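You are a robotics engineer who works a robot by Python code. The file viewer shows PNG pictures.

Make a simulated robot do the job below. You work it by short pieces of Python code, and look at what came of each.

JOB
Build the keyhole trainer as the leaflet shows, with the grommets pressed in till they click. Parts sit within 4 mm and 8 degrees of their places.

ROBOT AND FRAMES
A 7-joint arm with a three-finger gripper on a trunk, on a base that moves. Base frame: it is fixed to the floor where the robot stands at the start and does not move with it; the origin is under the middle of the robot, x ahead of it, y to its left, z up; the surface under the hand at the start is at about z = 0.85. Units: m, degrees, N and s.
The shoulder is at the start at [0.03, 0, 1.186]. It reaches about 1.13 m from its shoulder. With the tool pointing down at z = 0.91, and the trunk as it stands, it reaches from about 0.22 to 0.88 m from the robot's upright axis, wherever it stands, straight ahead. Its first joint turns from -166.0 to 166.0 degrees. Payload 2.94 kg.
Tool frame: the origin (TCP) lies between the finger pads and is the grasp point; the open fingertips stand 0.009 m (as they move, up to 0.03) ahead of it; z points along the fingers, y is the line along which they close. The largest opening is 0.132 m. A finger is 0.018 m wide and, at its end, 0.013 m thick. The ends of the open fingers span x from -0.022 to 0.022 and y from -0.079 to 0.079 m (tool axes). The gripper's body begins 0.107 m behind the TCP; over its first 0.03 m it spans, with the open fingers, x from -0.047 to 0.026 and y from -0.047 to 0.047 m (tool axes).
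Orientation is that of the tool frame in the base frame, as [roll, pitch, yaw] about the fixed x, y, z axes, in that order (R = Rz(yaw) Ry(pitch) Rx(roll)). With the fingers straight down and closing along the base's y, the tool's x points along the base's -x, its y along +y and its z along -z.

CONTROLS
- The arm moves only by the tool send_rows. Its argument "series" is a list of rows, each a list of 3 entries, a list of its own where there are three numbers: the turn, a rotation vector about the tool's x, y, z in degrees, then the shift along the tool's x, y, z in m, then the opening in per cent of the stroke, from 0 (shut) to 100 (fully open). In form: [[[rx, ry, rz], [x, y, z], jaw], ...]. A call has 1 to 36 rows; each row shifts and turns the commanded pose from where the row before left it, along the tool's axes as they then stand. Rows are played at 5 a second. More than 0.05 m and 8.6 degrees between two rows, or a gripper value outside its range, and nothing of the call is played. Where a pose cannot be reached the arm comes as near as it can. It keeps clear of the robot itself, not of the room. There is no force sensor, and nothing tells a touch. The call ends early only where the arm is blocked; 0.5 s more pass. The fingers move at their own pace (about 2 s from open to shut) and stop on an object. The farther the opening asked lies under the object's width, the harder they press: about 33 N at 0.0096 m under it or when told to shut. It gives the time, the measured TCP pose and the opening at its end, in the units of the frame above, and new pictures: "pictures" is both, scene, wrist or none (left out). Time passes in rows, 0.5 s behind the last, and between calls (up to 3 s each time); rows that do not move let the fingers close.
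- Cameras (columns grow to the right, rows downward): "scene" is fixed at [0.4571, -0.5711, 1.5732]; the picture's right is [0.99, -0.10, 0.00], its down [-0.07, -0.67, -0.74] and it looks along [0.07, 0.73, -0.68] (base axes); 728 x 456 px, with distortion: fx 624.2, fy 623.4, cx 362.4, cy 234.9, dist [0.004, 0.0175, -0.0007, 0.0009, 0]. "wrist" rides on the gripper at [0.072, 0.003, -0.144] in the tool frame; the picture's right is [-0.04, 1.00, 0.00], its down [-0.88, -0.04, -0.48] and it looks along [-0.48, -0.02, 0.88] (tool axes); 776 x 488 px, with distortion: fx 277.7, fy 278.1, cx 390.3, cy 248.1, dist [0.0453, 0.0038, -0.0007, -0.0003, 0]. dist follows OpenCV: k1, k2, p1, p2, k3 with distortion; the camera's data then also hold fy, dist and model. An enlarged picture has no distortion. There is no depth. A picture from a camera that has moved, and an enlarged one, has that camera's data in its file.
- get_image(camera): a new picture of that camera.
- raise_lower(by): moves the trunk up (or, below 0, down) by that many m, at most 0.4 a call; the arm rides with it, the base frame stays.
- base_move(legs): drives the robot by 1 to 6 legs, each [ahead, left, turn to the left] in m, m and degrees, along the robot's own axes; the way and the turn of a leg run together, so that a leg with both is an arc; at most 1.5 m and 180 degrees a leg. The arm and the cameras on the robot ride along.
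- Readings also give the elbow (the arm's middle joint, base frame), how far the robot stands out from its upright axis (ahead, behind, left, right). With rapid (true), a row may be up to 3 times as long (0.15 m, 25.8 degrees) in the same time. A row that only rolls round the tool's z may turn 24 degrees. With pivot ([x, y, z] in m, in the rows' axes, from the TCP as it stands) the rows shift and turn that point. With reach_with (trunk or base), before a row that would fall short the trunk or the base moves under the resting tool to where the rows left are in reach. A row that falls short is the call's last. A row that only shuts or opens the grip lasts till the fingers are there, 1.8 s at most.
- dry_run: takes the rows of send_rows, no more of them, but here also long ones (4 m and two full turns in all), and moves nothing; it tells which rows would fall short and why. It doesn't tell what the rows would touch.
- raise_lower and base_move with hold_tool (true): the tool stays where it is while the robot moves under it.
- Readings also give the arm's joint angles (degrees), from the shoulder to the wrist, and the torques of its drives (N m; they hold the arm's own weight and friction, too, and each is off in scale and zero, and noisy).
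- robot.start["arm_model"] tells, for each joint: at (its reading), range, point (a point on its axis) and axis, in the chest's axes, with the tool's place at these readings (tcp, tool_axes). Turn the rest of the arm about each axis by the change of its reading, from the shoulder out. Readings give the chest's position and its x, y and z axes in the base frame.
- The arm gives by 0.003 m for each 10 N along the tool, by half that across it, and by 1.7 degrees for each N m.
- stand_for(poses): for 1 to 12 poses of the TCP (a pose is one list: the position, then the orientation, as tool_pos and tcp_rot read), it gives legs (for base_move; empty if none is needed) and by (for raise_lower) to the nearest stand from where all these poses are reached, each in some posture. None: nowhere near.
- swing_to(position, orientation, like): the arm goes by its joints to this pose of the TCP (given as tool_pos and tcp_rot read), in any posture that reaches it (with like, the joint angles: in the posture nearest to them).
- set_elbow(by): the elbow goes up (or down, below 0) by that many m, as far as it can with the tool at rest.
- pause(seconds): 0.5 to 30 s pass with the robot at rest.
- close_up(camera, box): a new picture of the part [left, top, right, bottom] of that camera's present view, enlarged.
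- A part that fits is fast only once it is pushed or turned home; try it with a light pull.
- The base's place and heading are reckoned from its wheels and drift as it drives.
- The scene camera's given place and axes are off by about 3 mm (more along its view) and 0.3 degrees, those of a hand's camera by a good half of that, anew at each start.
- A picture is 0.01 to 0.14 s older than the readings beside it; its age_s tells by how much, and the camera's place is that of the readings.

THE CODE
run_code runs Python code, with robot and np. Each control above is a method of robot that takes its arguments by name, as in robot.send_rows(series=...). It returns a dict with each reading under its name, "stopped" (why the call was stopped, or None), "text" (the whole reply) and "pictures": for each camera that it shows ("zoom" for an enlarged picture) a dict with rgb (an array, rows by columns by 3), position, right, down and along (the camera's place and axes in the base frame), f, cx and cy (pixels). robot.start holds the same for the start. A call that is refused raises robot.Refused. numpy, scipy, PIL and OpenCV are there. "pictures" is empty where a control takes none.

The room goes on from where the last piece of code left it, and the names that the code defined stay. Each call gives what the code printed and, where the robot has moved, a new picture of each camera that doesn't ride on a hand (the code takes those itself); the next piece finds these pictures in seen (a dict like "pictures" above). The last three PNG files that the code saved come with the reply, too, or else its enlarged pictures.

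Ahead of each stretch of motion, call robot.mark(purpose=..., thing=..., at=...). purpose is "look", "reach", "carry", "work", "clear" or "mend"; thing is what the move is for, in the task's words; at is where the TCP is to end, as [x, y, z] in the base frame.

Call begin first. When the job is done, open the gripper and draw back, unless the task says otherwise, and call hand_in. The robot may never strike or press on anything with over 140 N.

Request:
begin()

```text
The code runs in /workdir/runs/start0.
t: 0.0
tool_pos: [0.4978, 0.0151, 1.1005]
tcp_rot: [-180.0, 0.0, 180.0]
gripper_width: 0.1322
joint angles: [-1.7, 0.1, 20.7, 108.7, 0.0, 50.3, 1.7]
joint torques: [1.09, -19.54, -19.77, -12.87, -0.61, -0.19, -0.04]
elbow: [0.1484, 0.0028, 1.6048]
trunk travel left (down, up): [-0.25, 0.29]
robot x, y, heading: [0.0011, 0.0005, 0.2]
stands out: [0.55, 0.27, 0.275, 0.27]
chest position: [0.005, 0.0009, 1.1844]
chest axes: [[1.0, 0.0, -0.0035], [0.0, 1.0, -0.001], [0.0035, 0.001, 1.0]]
at 0 s; pictures: scene
```

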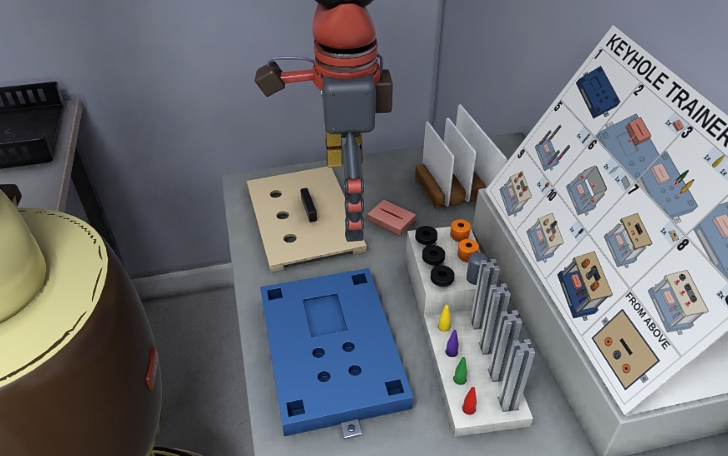

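```python
from PIL import Image
print(robot.start.keys())
print(robot.start['text'])
print(robot.start['arm_model'])
r=robot.get_image(camera='wrist')
print(r['text'])
w=r['pictures']['wrist']
print({k:v for k,v in w.items() if k!='rgb'})
Image.fromarray(w['rgb']).save('w0.png')
s=robot.start['pictures']['scene']
print({k:v for k,v in s.items() if k!='rgb'})
r=robot.close_up(camera='scene',box=[480,20,728,420])
z=r['pictures']['zoom']
print({k:v for k,v in z.items() if k!='rgb'}, z['rgb'].shape)
Image.fromarray(z['rgb']).save('z0.png')
```

```text
dict_keys(['stopped', 'text', 't', 'tool_pos', 'tcp_rot', 'gripper_width', 'joint angles', 'joint torques', 'elbow', 'trunk travel left (down, up)', 'robot x, y, heading', 'stands out', 'chest position', 'chest axes', 'pictures', 'arm_model'])
t: 0.0
tool_pos: [0.4978, 0.0151, 1.1005]
tcp_rot: [-180.0, 0.0, 180.0]
gripper_width: 0.1322
joint angles: [-1.7, 0.1, 20.7, 108.7, 0.0, 50.3, 1.7]
joint torques: [1.09, -19.54, -19.77, -12.87, -0.61, -0.19, -0.04]
elbow: [0.1484, 0.0028, 1.6048]
trunk travel left (down, up): [-0.25, 0.29]
robot x, y, heading: [0.0011, 0.0005, 0.2]
stands out: [0.55, 0.27, 0.275, 0.27]
chest position: [0.005, 0.0009, 1.1844]
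chest axes: [[1.0, 0.0, -0.0035], [0.0, 1.0, -0.001], [0.0035, 0.001, 1.0]]
{'at': [-1.74, 0.14, 20.75, 108.69, 0.0, 50.27, 1.74], 'range': [[-164.0, 164.0], [-84.0, 118.0], [-26.0, 95.0], [2.0, 147.0], [-164.0, 164.0], [-115.0, 115.0], [-172.0, 172.0]], 'point': [[0.0264, -0.0011, -0.1768], [0.0258, -0.0012, 0.0012], [0.0256, -0.0015, 0.2248], [0.1434, 0.0019, 0.4193], [0.2718, 0.0059, 0.3676], [0.4887, 0.0126, 0.1895], [0.4891, 0.0127, 0.1195]], 'axis': [[0.0035, 0.001, -1.0], [-0.0304, 0.9995, 0.0009], [-0.0304, 0.9995, 0.0009], [-0.0304, 0.9995, 0.0009], [0.7725, 0.0241, -0.6345], [-0.0304, 0.9995, 0.0009], [0.006, 0.0011, -1.0]], 'slides': [False, False, False, False, False, False, False], 'tcp': [0.4903, 0.0129, -0.0785], 'tool_axes': [[-1.0, 0.0, -0.006], [0.0, 1.0, 0.0011], [0.006, 0.0011, -1.0]]}
taken
{'position': array([0.4276, 0.0175, 1.2472]), 'right': array([ 4.280e-02,  9.991e-01, -5.000e-04]), 'down': array([ 0.8787, -0.0374,  0.476 ]), 'along': array([ 0.4756, -0.0209, -0.8795]), 'f': 277.7, 'cx': 390.3, 'cy': 248.1, 'fy': 278.1, 'dist': array([ 0.0453,  0.0038, -0.0007, -0.0003,  0.    ]), 'model': 'radial', 'age_s': 0.027}
{'position': array([ 0.4571, -0.5711,  1.5732]), 'right': array([ 0.995 , -0.1002,  0.    ]), 'down': array([-0.0677, -0.6718, -0.7377]), 'along': array([ 0.0739,  0.7339, -0.6752]), 'f': 624.2, 'cx': 362.4, 'cy': 234.9, 'fy': 623.4, 'dist': array([ 0.004 ,  0.0175, -0.0007,  0.0009,  0.    ]), 'model': 'radial', 'age_s': 0.021}
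{'position': array([ 0.4571, -0.5711,  1.5732]), 'right': array([ 0.995 , -0.1002,  0.    ]), 'down': array([-0.0677, -0.6718, -0.7377]), 'along': array([ 0.0739,  0.7339, -0.6752]), 'f': 707.5, 'cx': 297.9, 'cy': 243.3, 'age_s': 0.021} (453, 728, 3)
at 0 s; pictures: w0.png, z0.png
```

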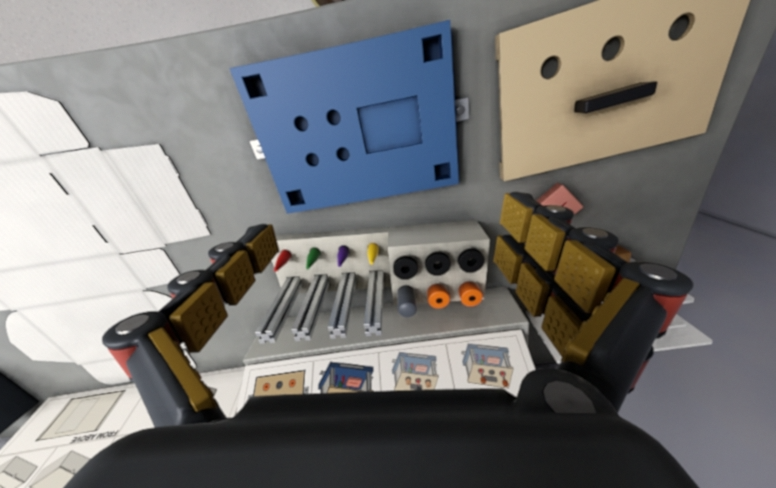

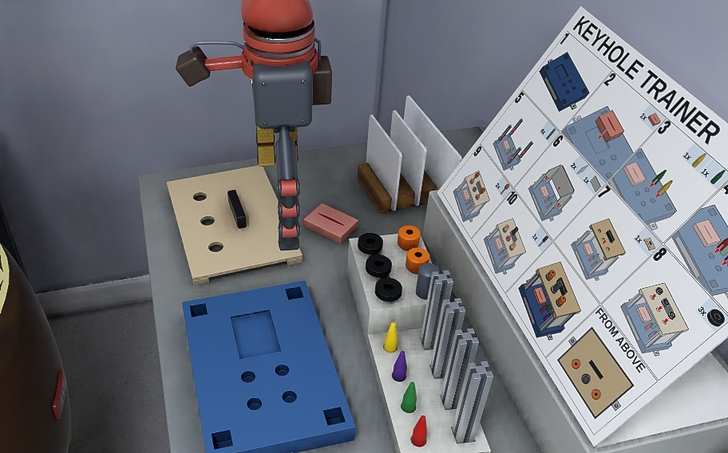

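```python
def zoom(cam,box,name):
    r=robot.close_up(camera=cam,box=box)
    z=r['pictures']['zoom']
    Image.fromarray(z['rgb']).save(name)
    return z
z1=zoom('scene',[560,50,728,155],'z1.png')
z2=zoom('scene',[590,110,728,200],'z2.png')
z3=zoom('scene',[490,110,630,220],'z3.png')
```

```text
at 0 s; pictures: z1.png, z2.png, z3.png
```

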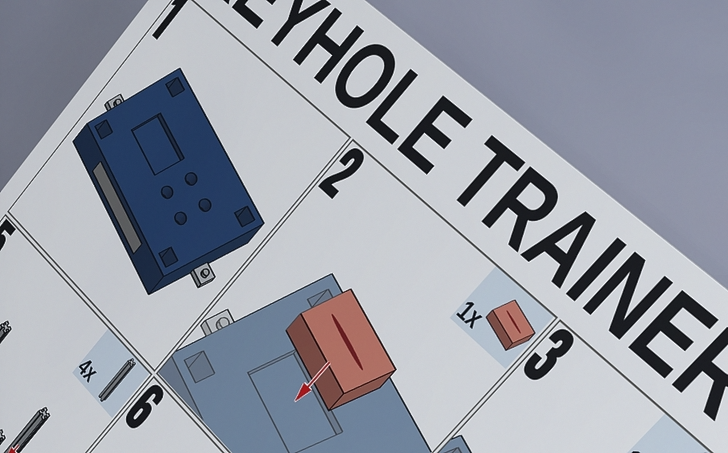

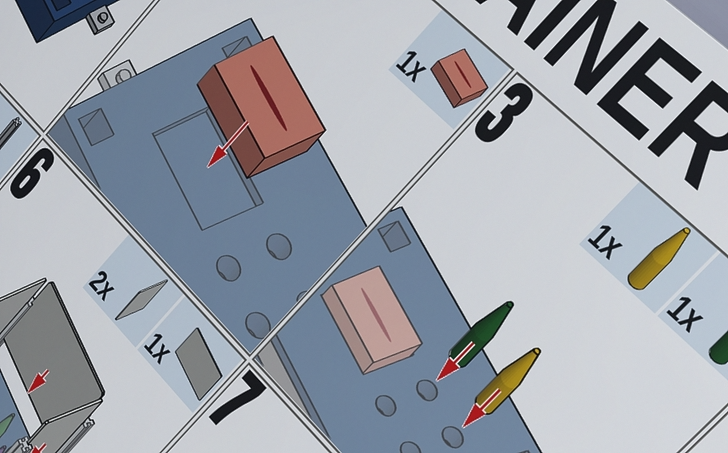

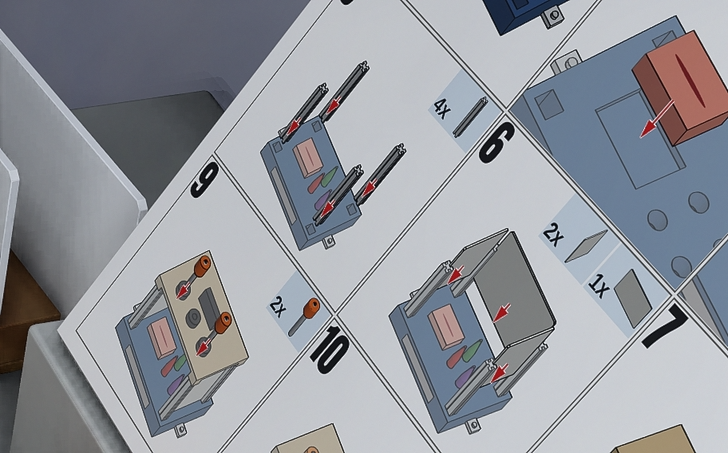

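```python
import cv2
def proj(c,P):
    P=np.atleast_2d(np.array(P,float))-c['position']
    x=P@c['right']/(P@c['along']); y=P@c['down']/(P@c['along'])
    if 'dist' in c:
        k1,k2,p1,p2,k3=c['dist']; r2=x*x+y*y
        m=1+k1*r2+k2*r2**2+k3*r2**3
        x,y=x*m+2*p1*x*y+p2*(r2+2*x*x), y*m+p1*(r2+2*y*y)+2*p2*x*y
    return np.stack([c['f']*x+c['cx'], c.get('fy',c['f'])*y+c['cy']],-1)
def ray(c,uv):
    uv=np.atleast_2d(np.array(uv,float))
    if 'dist' in c:
        K=np.array([[c['f'],0,c['cx']],[0,c.get('fy',c['f']),c['cy']],[0,0,1]])
        n=cv2.undistortPointsIter(uv.reshape(-1,1,2),K,np.array(c['dist']),None,None,(3,50,1e-9)).reshape(-1,2)
    else:
        n=(uv-[c['cx'],c['cy']])/c['f']
    d=n[:,:1]*c['right']+n[:,1:]*c['down']+c['along']
    return d/np.linalg.norm(d,axis=1,keepdims=True)
def onz(c,uv,z):
    d=ray(c,uv); t=(z-c['position'][2])/d[:,2]
    return c['position']+d*t[:,None]
S=robot.start['pictures']['scene']
tiles=[]
def mosaic(cam,x0,y0,x1,y1,W=121,H=76):
    out=[]
    for y in range(y0,y1,H-10):
        for x in range(x0,x1,W-10):
            xx=min(x,728-W); yy=min(y,456-H)
            out.append(robot.close_up(camera=cam,box=[xx,yy,xx+W,yy+H])['pictures']['zoom'])
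    return out
tiles=mosaic('scene',480,20,728,420)
print(len(tiles), tiles[0]['f'])
def render(tiles,P):
    # P: HxWx3 world points
    h,w=P.shape[:2]; out=np.zeros((h,w,3),np.float32); wt=np.zeros((h,w),np.float32)
    for t in tiles:
        uv=proj(t,P.reshape(-1,3)).reshape(h,w,2).astype(np.float32)
        H,W=t['rgb'].shape[:2]
        m=np.clip(np.minimum(np.minimum(uv[...,0],W-1-uv[...,0]),np.minimum(uv[...,1],H-1-uv[...,1])),0,30)
        if m.max()<=0: continue
        im=cv2.remap(t['rgb'],uv[...,0],uv[...,1],cv2.INTER_CUBIC)
        out+=im*m[...,None]; wt+=m
    return (out/np.maximum(wt,1e-6)[...,None]).clip(0,255).astype(np.uint8)
# homography leaflet->normalised rays
pts=np.array([[612,25],[485,187],[626,416]],float)
print(ray(S,pts))
```

```text
21 3721.8
[[ 0.43714237  0.81540696 -0.37949708]
 [ 0.26846457  0.7493598  -0.60529883]
 [ 0.42129279  0.44248386 -0.79165675]]
at 0 s; pictures: 025_zoom.png, 026_zoom.png, 027_zoom.png
```

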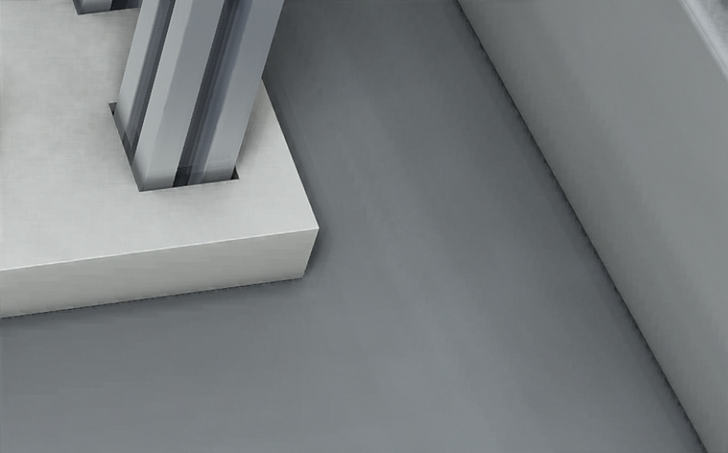

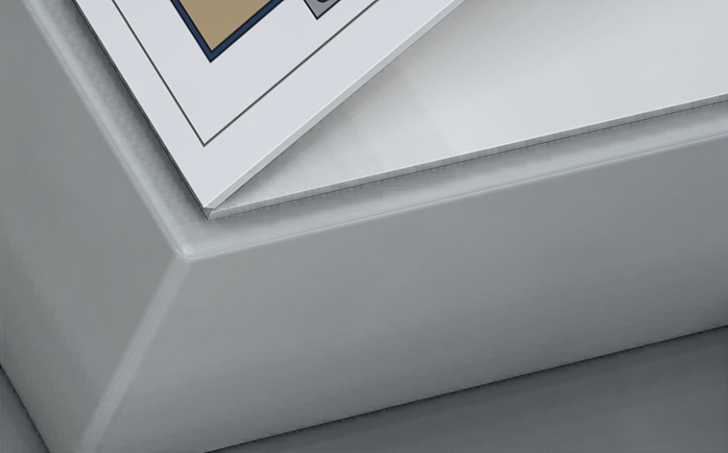

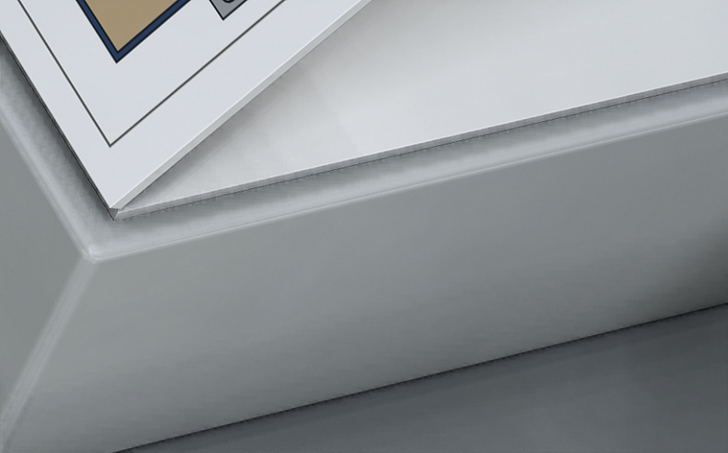

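```python
BL=onz(S,[485,187],0.93)[0]; BR=onz(S,[626,415],0.93)[0]
u=(BR-BL); L=np.linalg.norm(u); u/=L
d=ray(S,[612,25])[0]; t=((BL-S['position'])@u)/(d@u); TL=S['position']+t*d
v=BL-TL; Hh=np.linalg.norm(v); v/=Hh
print(BL,BR,TL,L,Hh)
def leaf(a0,a1,b0,b1,w,name):
    h=int(w*(b1-b0)*Hh/((a1-a0)*L))
    A,B=np.meshgrid(np.linspace(a0,a1,w)*L,np.linspace(b0,b1,h)*Hh)
    P=TL+A[...,None]*u+B[...,None]*v
    Image.fromarray(render(tiles,P)).save(name)
leaf(0,1,0,1,1400,'leaf.png')
leaf(0.48,1,0.08,0.7,1400,'leaf2.png')
leaf(0.48,1,0.65,1,1400,'leaf3.png')
```

```text
[0.74237465 0.22518144 0.93      ] [ 0.79992547 -0.21033922  0.93      ] [0.89478626 0.2453215  1.19323074] 0.4393066597619957 0.3048365877622036
at 0 s; pictures: leaf.png, leaf2.png, leaf3.png
```

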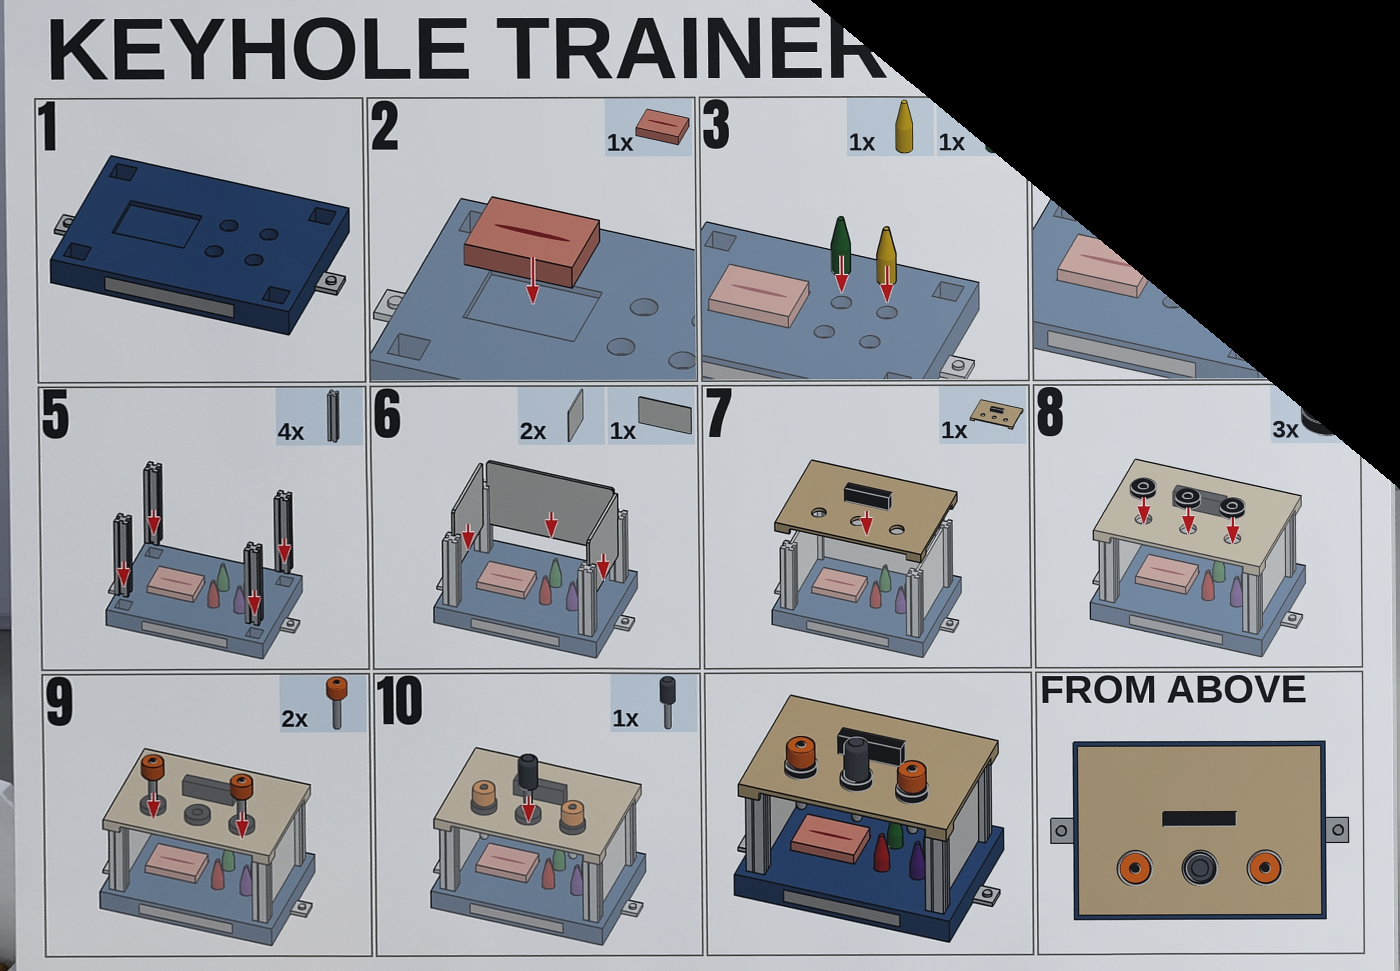

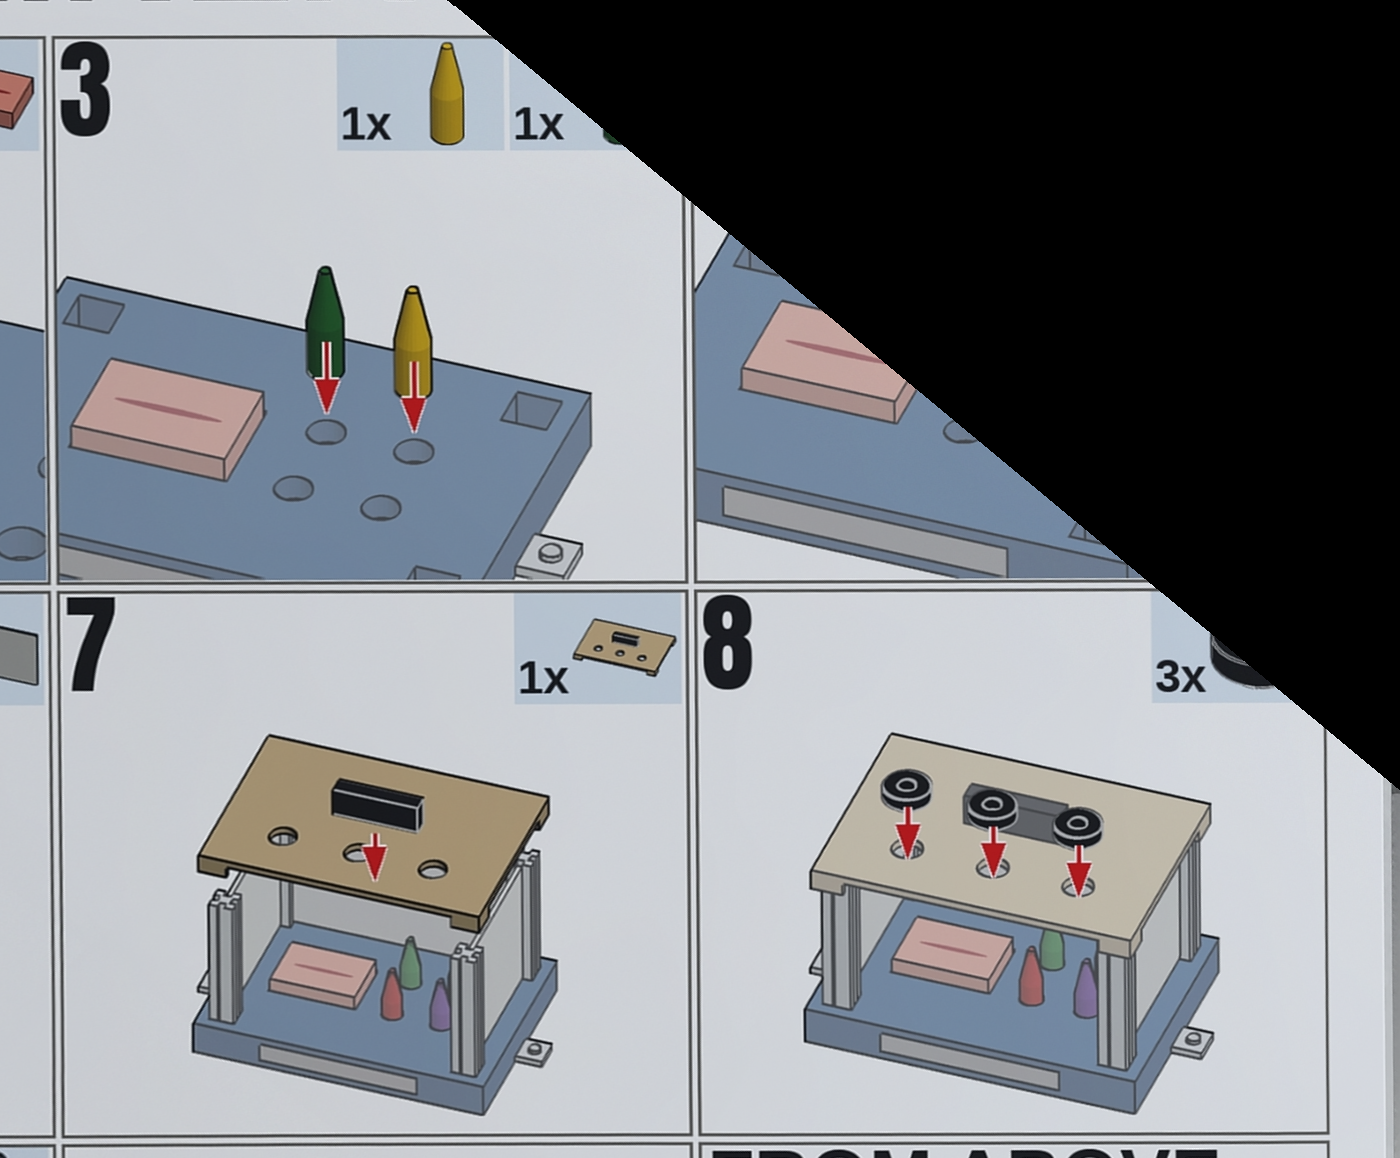

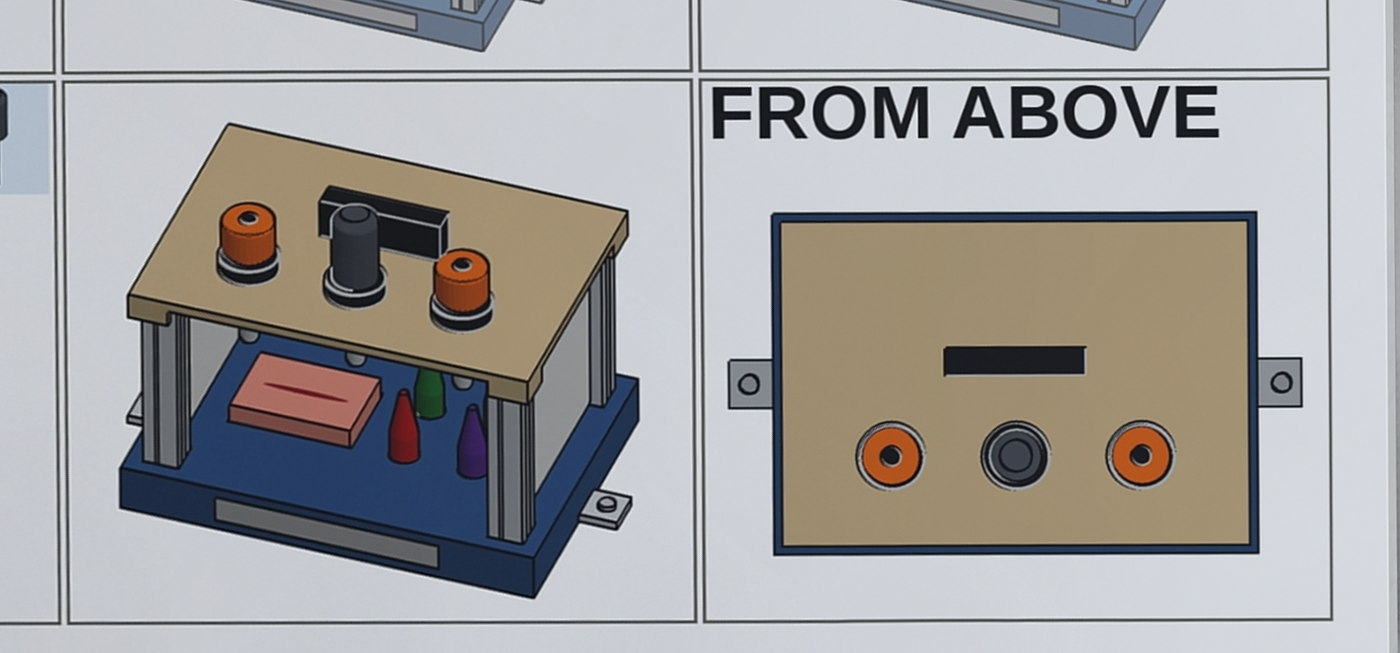

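```python
leaf(0.02,0.5,0.38,0.7,1400,'leaf.png')
leaf(0.02,0.5,0.68,1,1400,'leaf2.png')
leaf(0.02,0.5,0.09,0.4,1400,'leaf3.png')
```

```text
at 0 s; pictures: leaf.png, leaf2.png, leaf3.png
```

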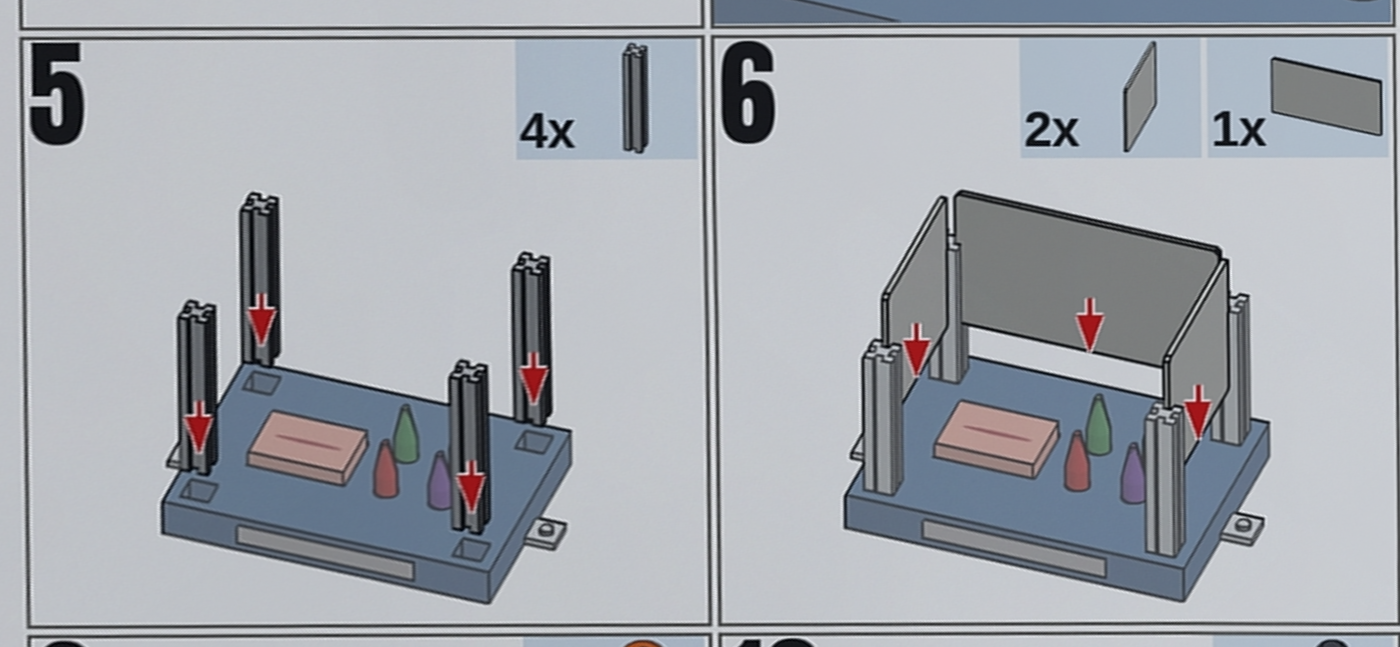

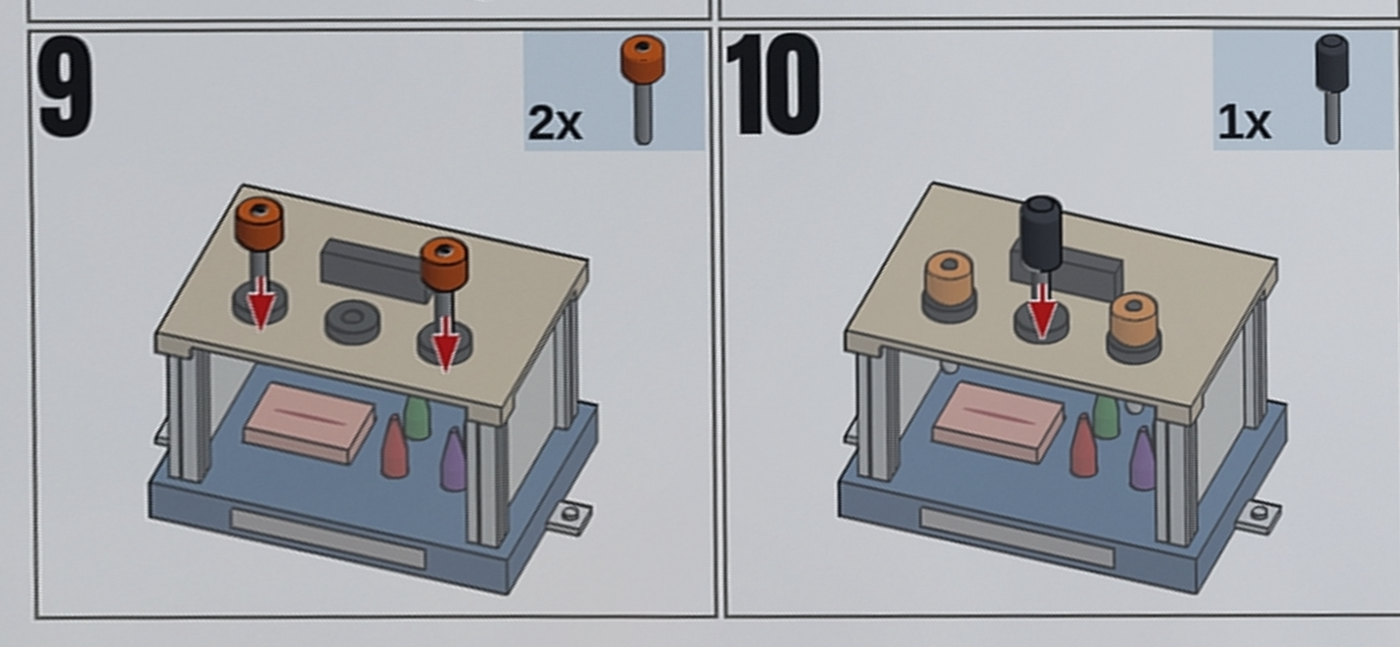

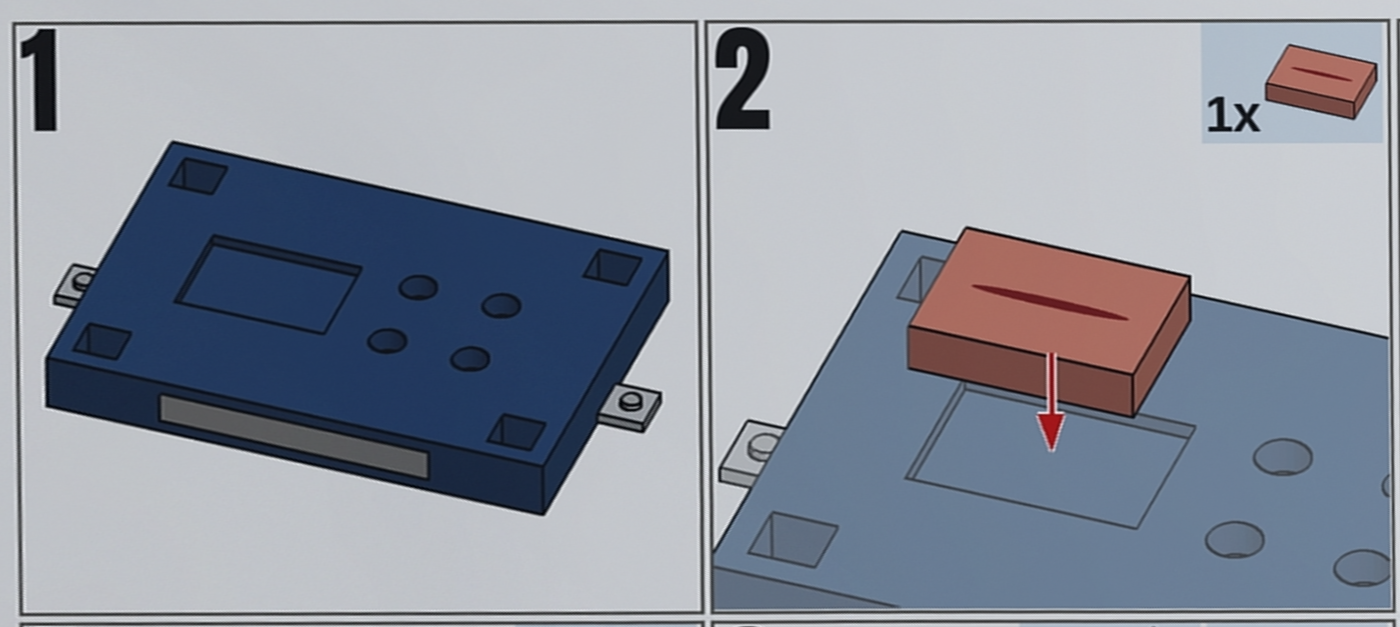

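```python
T0=mosaic('scene',235,95,545,450)
def virt(c,box,k):
    # undistorted virtual camera showing box of camera c enlarged k times
    x0,y0,x1,y1=box
    return dict(position=c['position'],right=c['right'],down=c['down'],along=c['along'],f=c['f']*k,cx=(c['cx']-x0)*k,cy=(c['cy']-y0)*k,size=(int((x1-x0)*k),int((y1-y0)*k)))
def view(tl,c,box,k,name=None):
    V=virt(c,box,k); w,h=V['size']
    U,Vv=np.meshgrid(np.arange(w),np.arange(h))
    P=c['position']+ray(V,np.stack([U.ravel(),Vv.ravel()],1)).reshape(h,w,3)
    V['rgb']=render(tl,P)
    if name: Image.fromarray(V['rgb']).save(name)
    return V
Vb=view(T0,S,[250,255,425,450],6,'a.png')
Vr=view(T0,S,[395,210,545,445],6,'b.png')
Vl=view(T0,S,[235,95,520,285],5,'c.png')
```

```text
at 0 s; pictures: a.png, b.png, c.png
```

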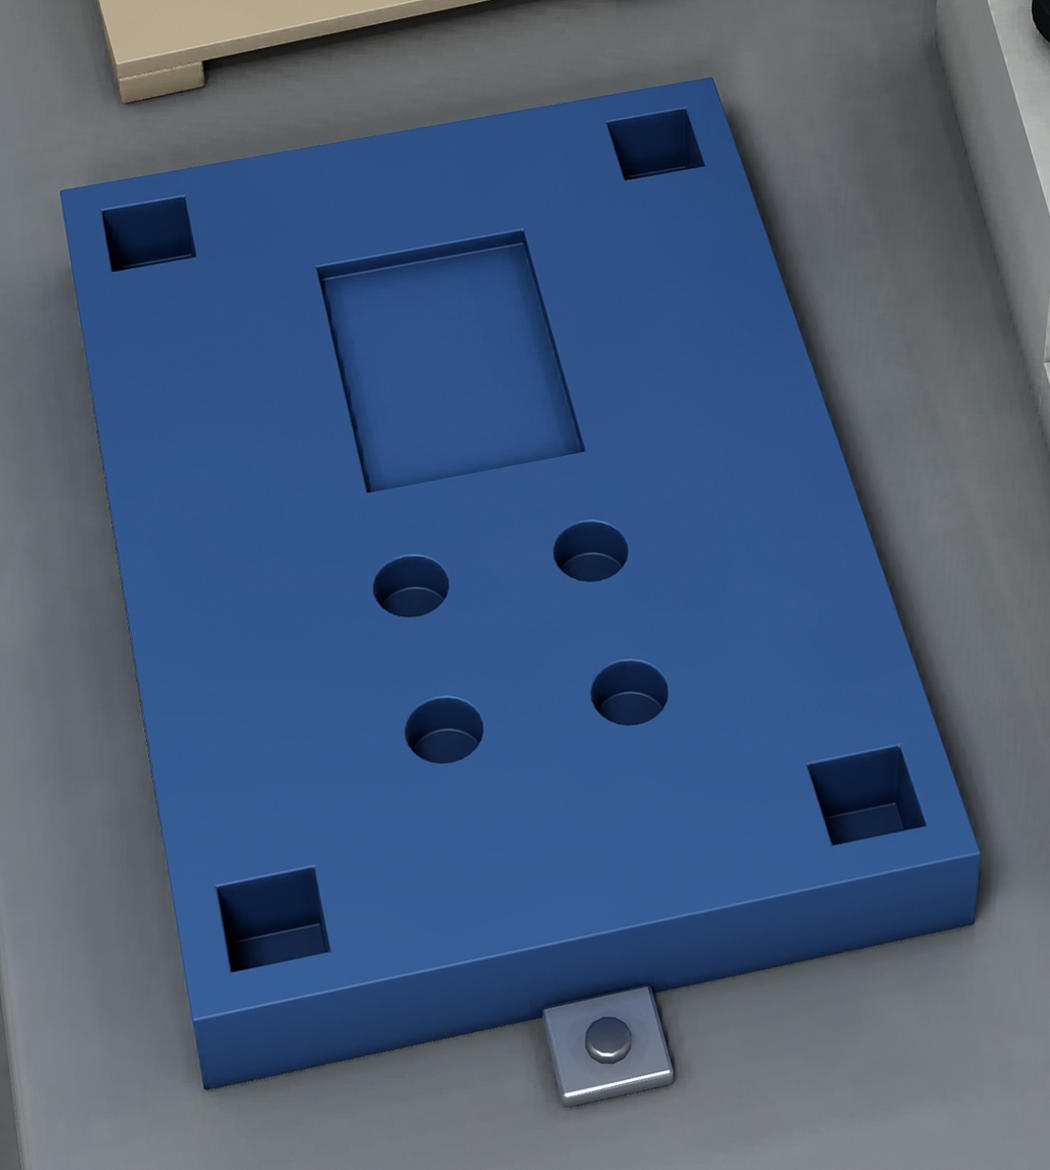

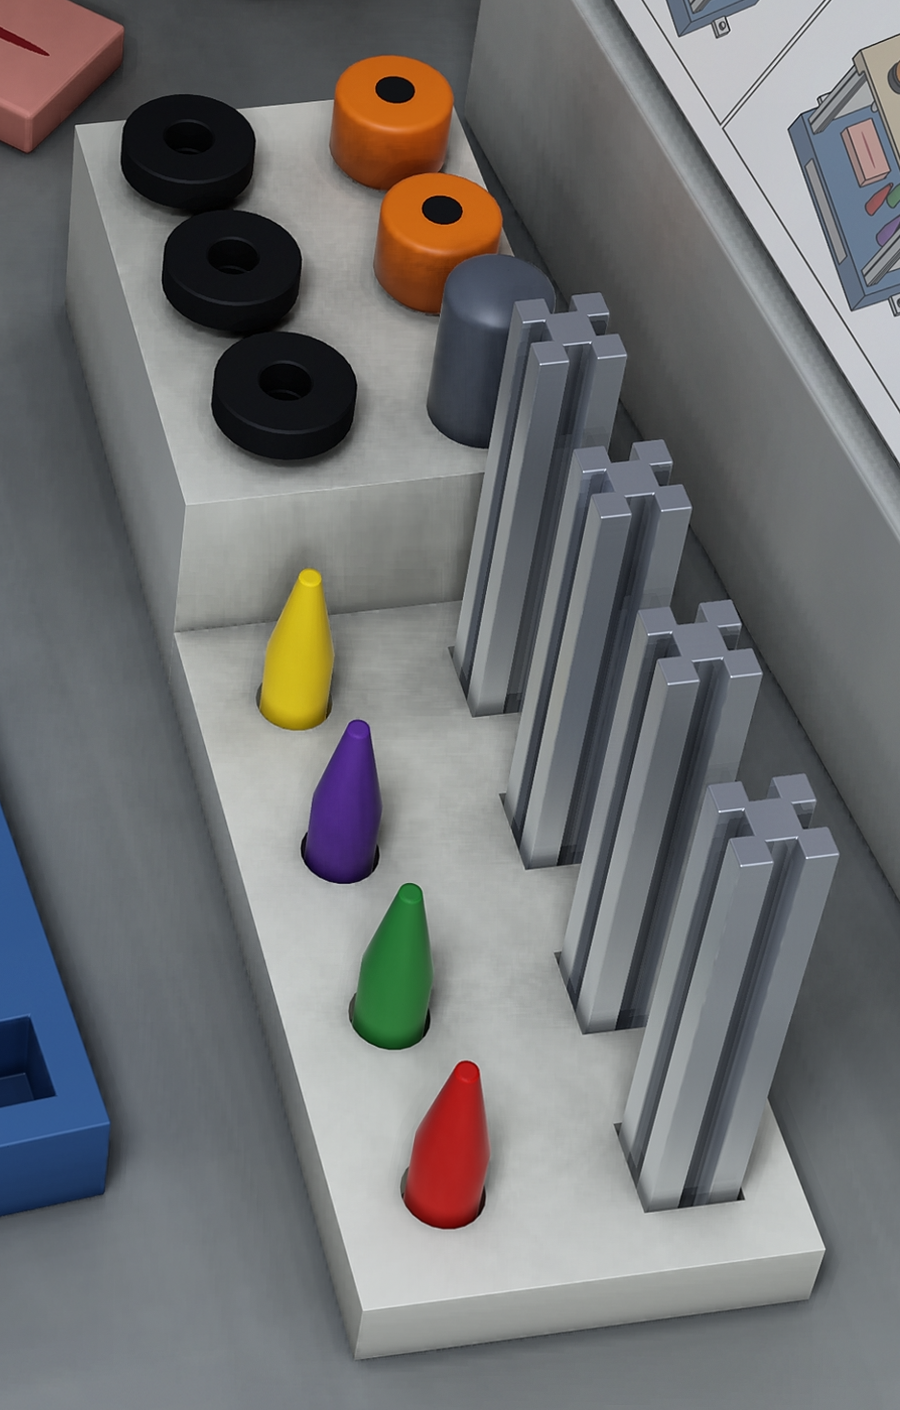

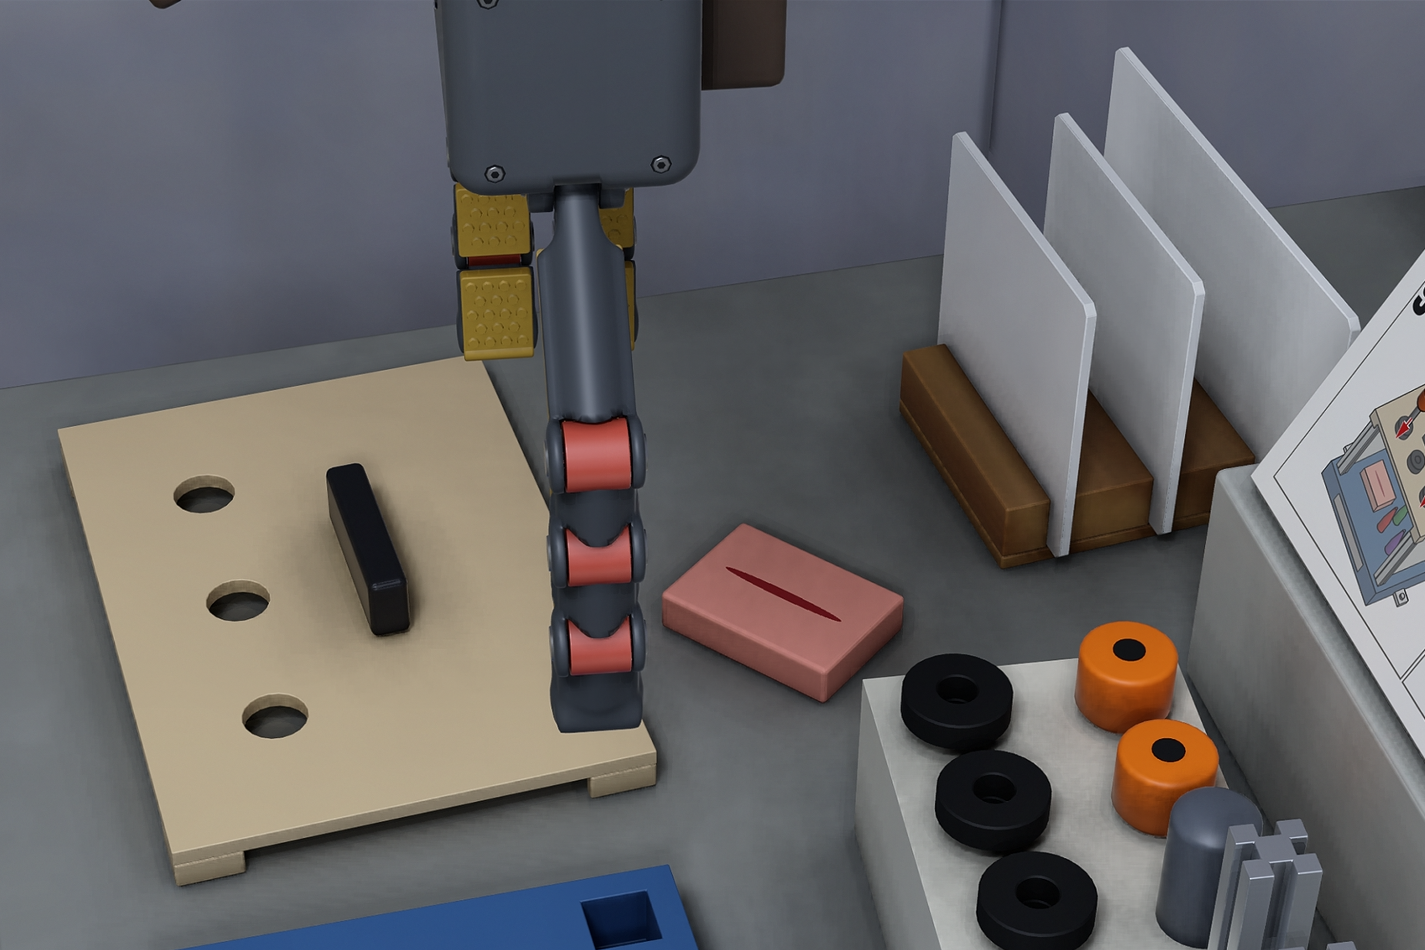

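```python
def mosaicw(x0,y0,x1,y1,W=129,H=81):
    out=[]
    for y in range(y0,y1,H-16):
        for x in range(x0,x1,W-20):
            xx=min(x,776-W); yy=min(y,488-H)
            out.append(robot.close_up(camera='wrist',box=[xx,yy,xx+W,yy+H])['pictures']['zoom'])
    return out
W0=mosaicw(210,0,776,350)
print(len(W0),W0[0]['f'],W0[0]['rgb'].shape, W0[0]['position'],W0[0]['along'],W0[-1]['along'])
Wb=view(W0,w,[225,10,480,225],5.5,'a.png')
Wr=view(W0,w,[245,215,505,350],5.5,'b.png')
Wl=view(W0,w,[480,0,750,240],5,'c.png')
```

```text
36 1729.6 (487, 776, 3) [0.4276 0.0175 1.2472] [ 0.4756 -0.0209 -0.8795] [ 0.4756 -0.0209 -0.8795]
at 0 s; pictures: a.png, b.png, c.png
```

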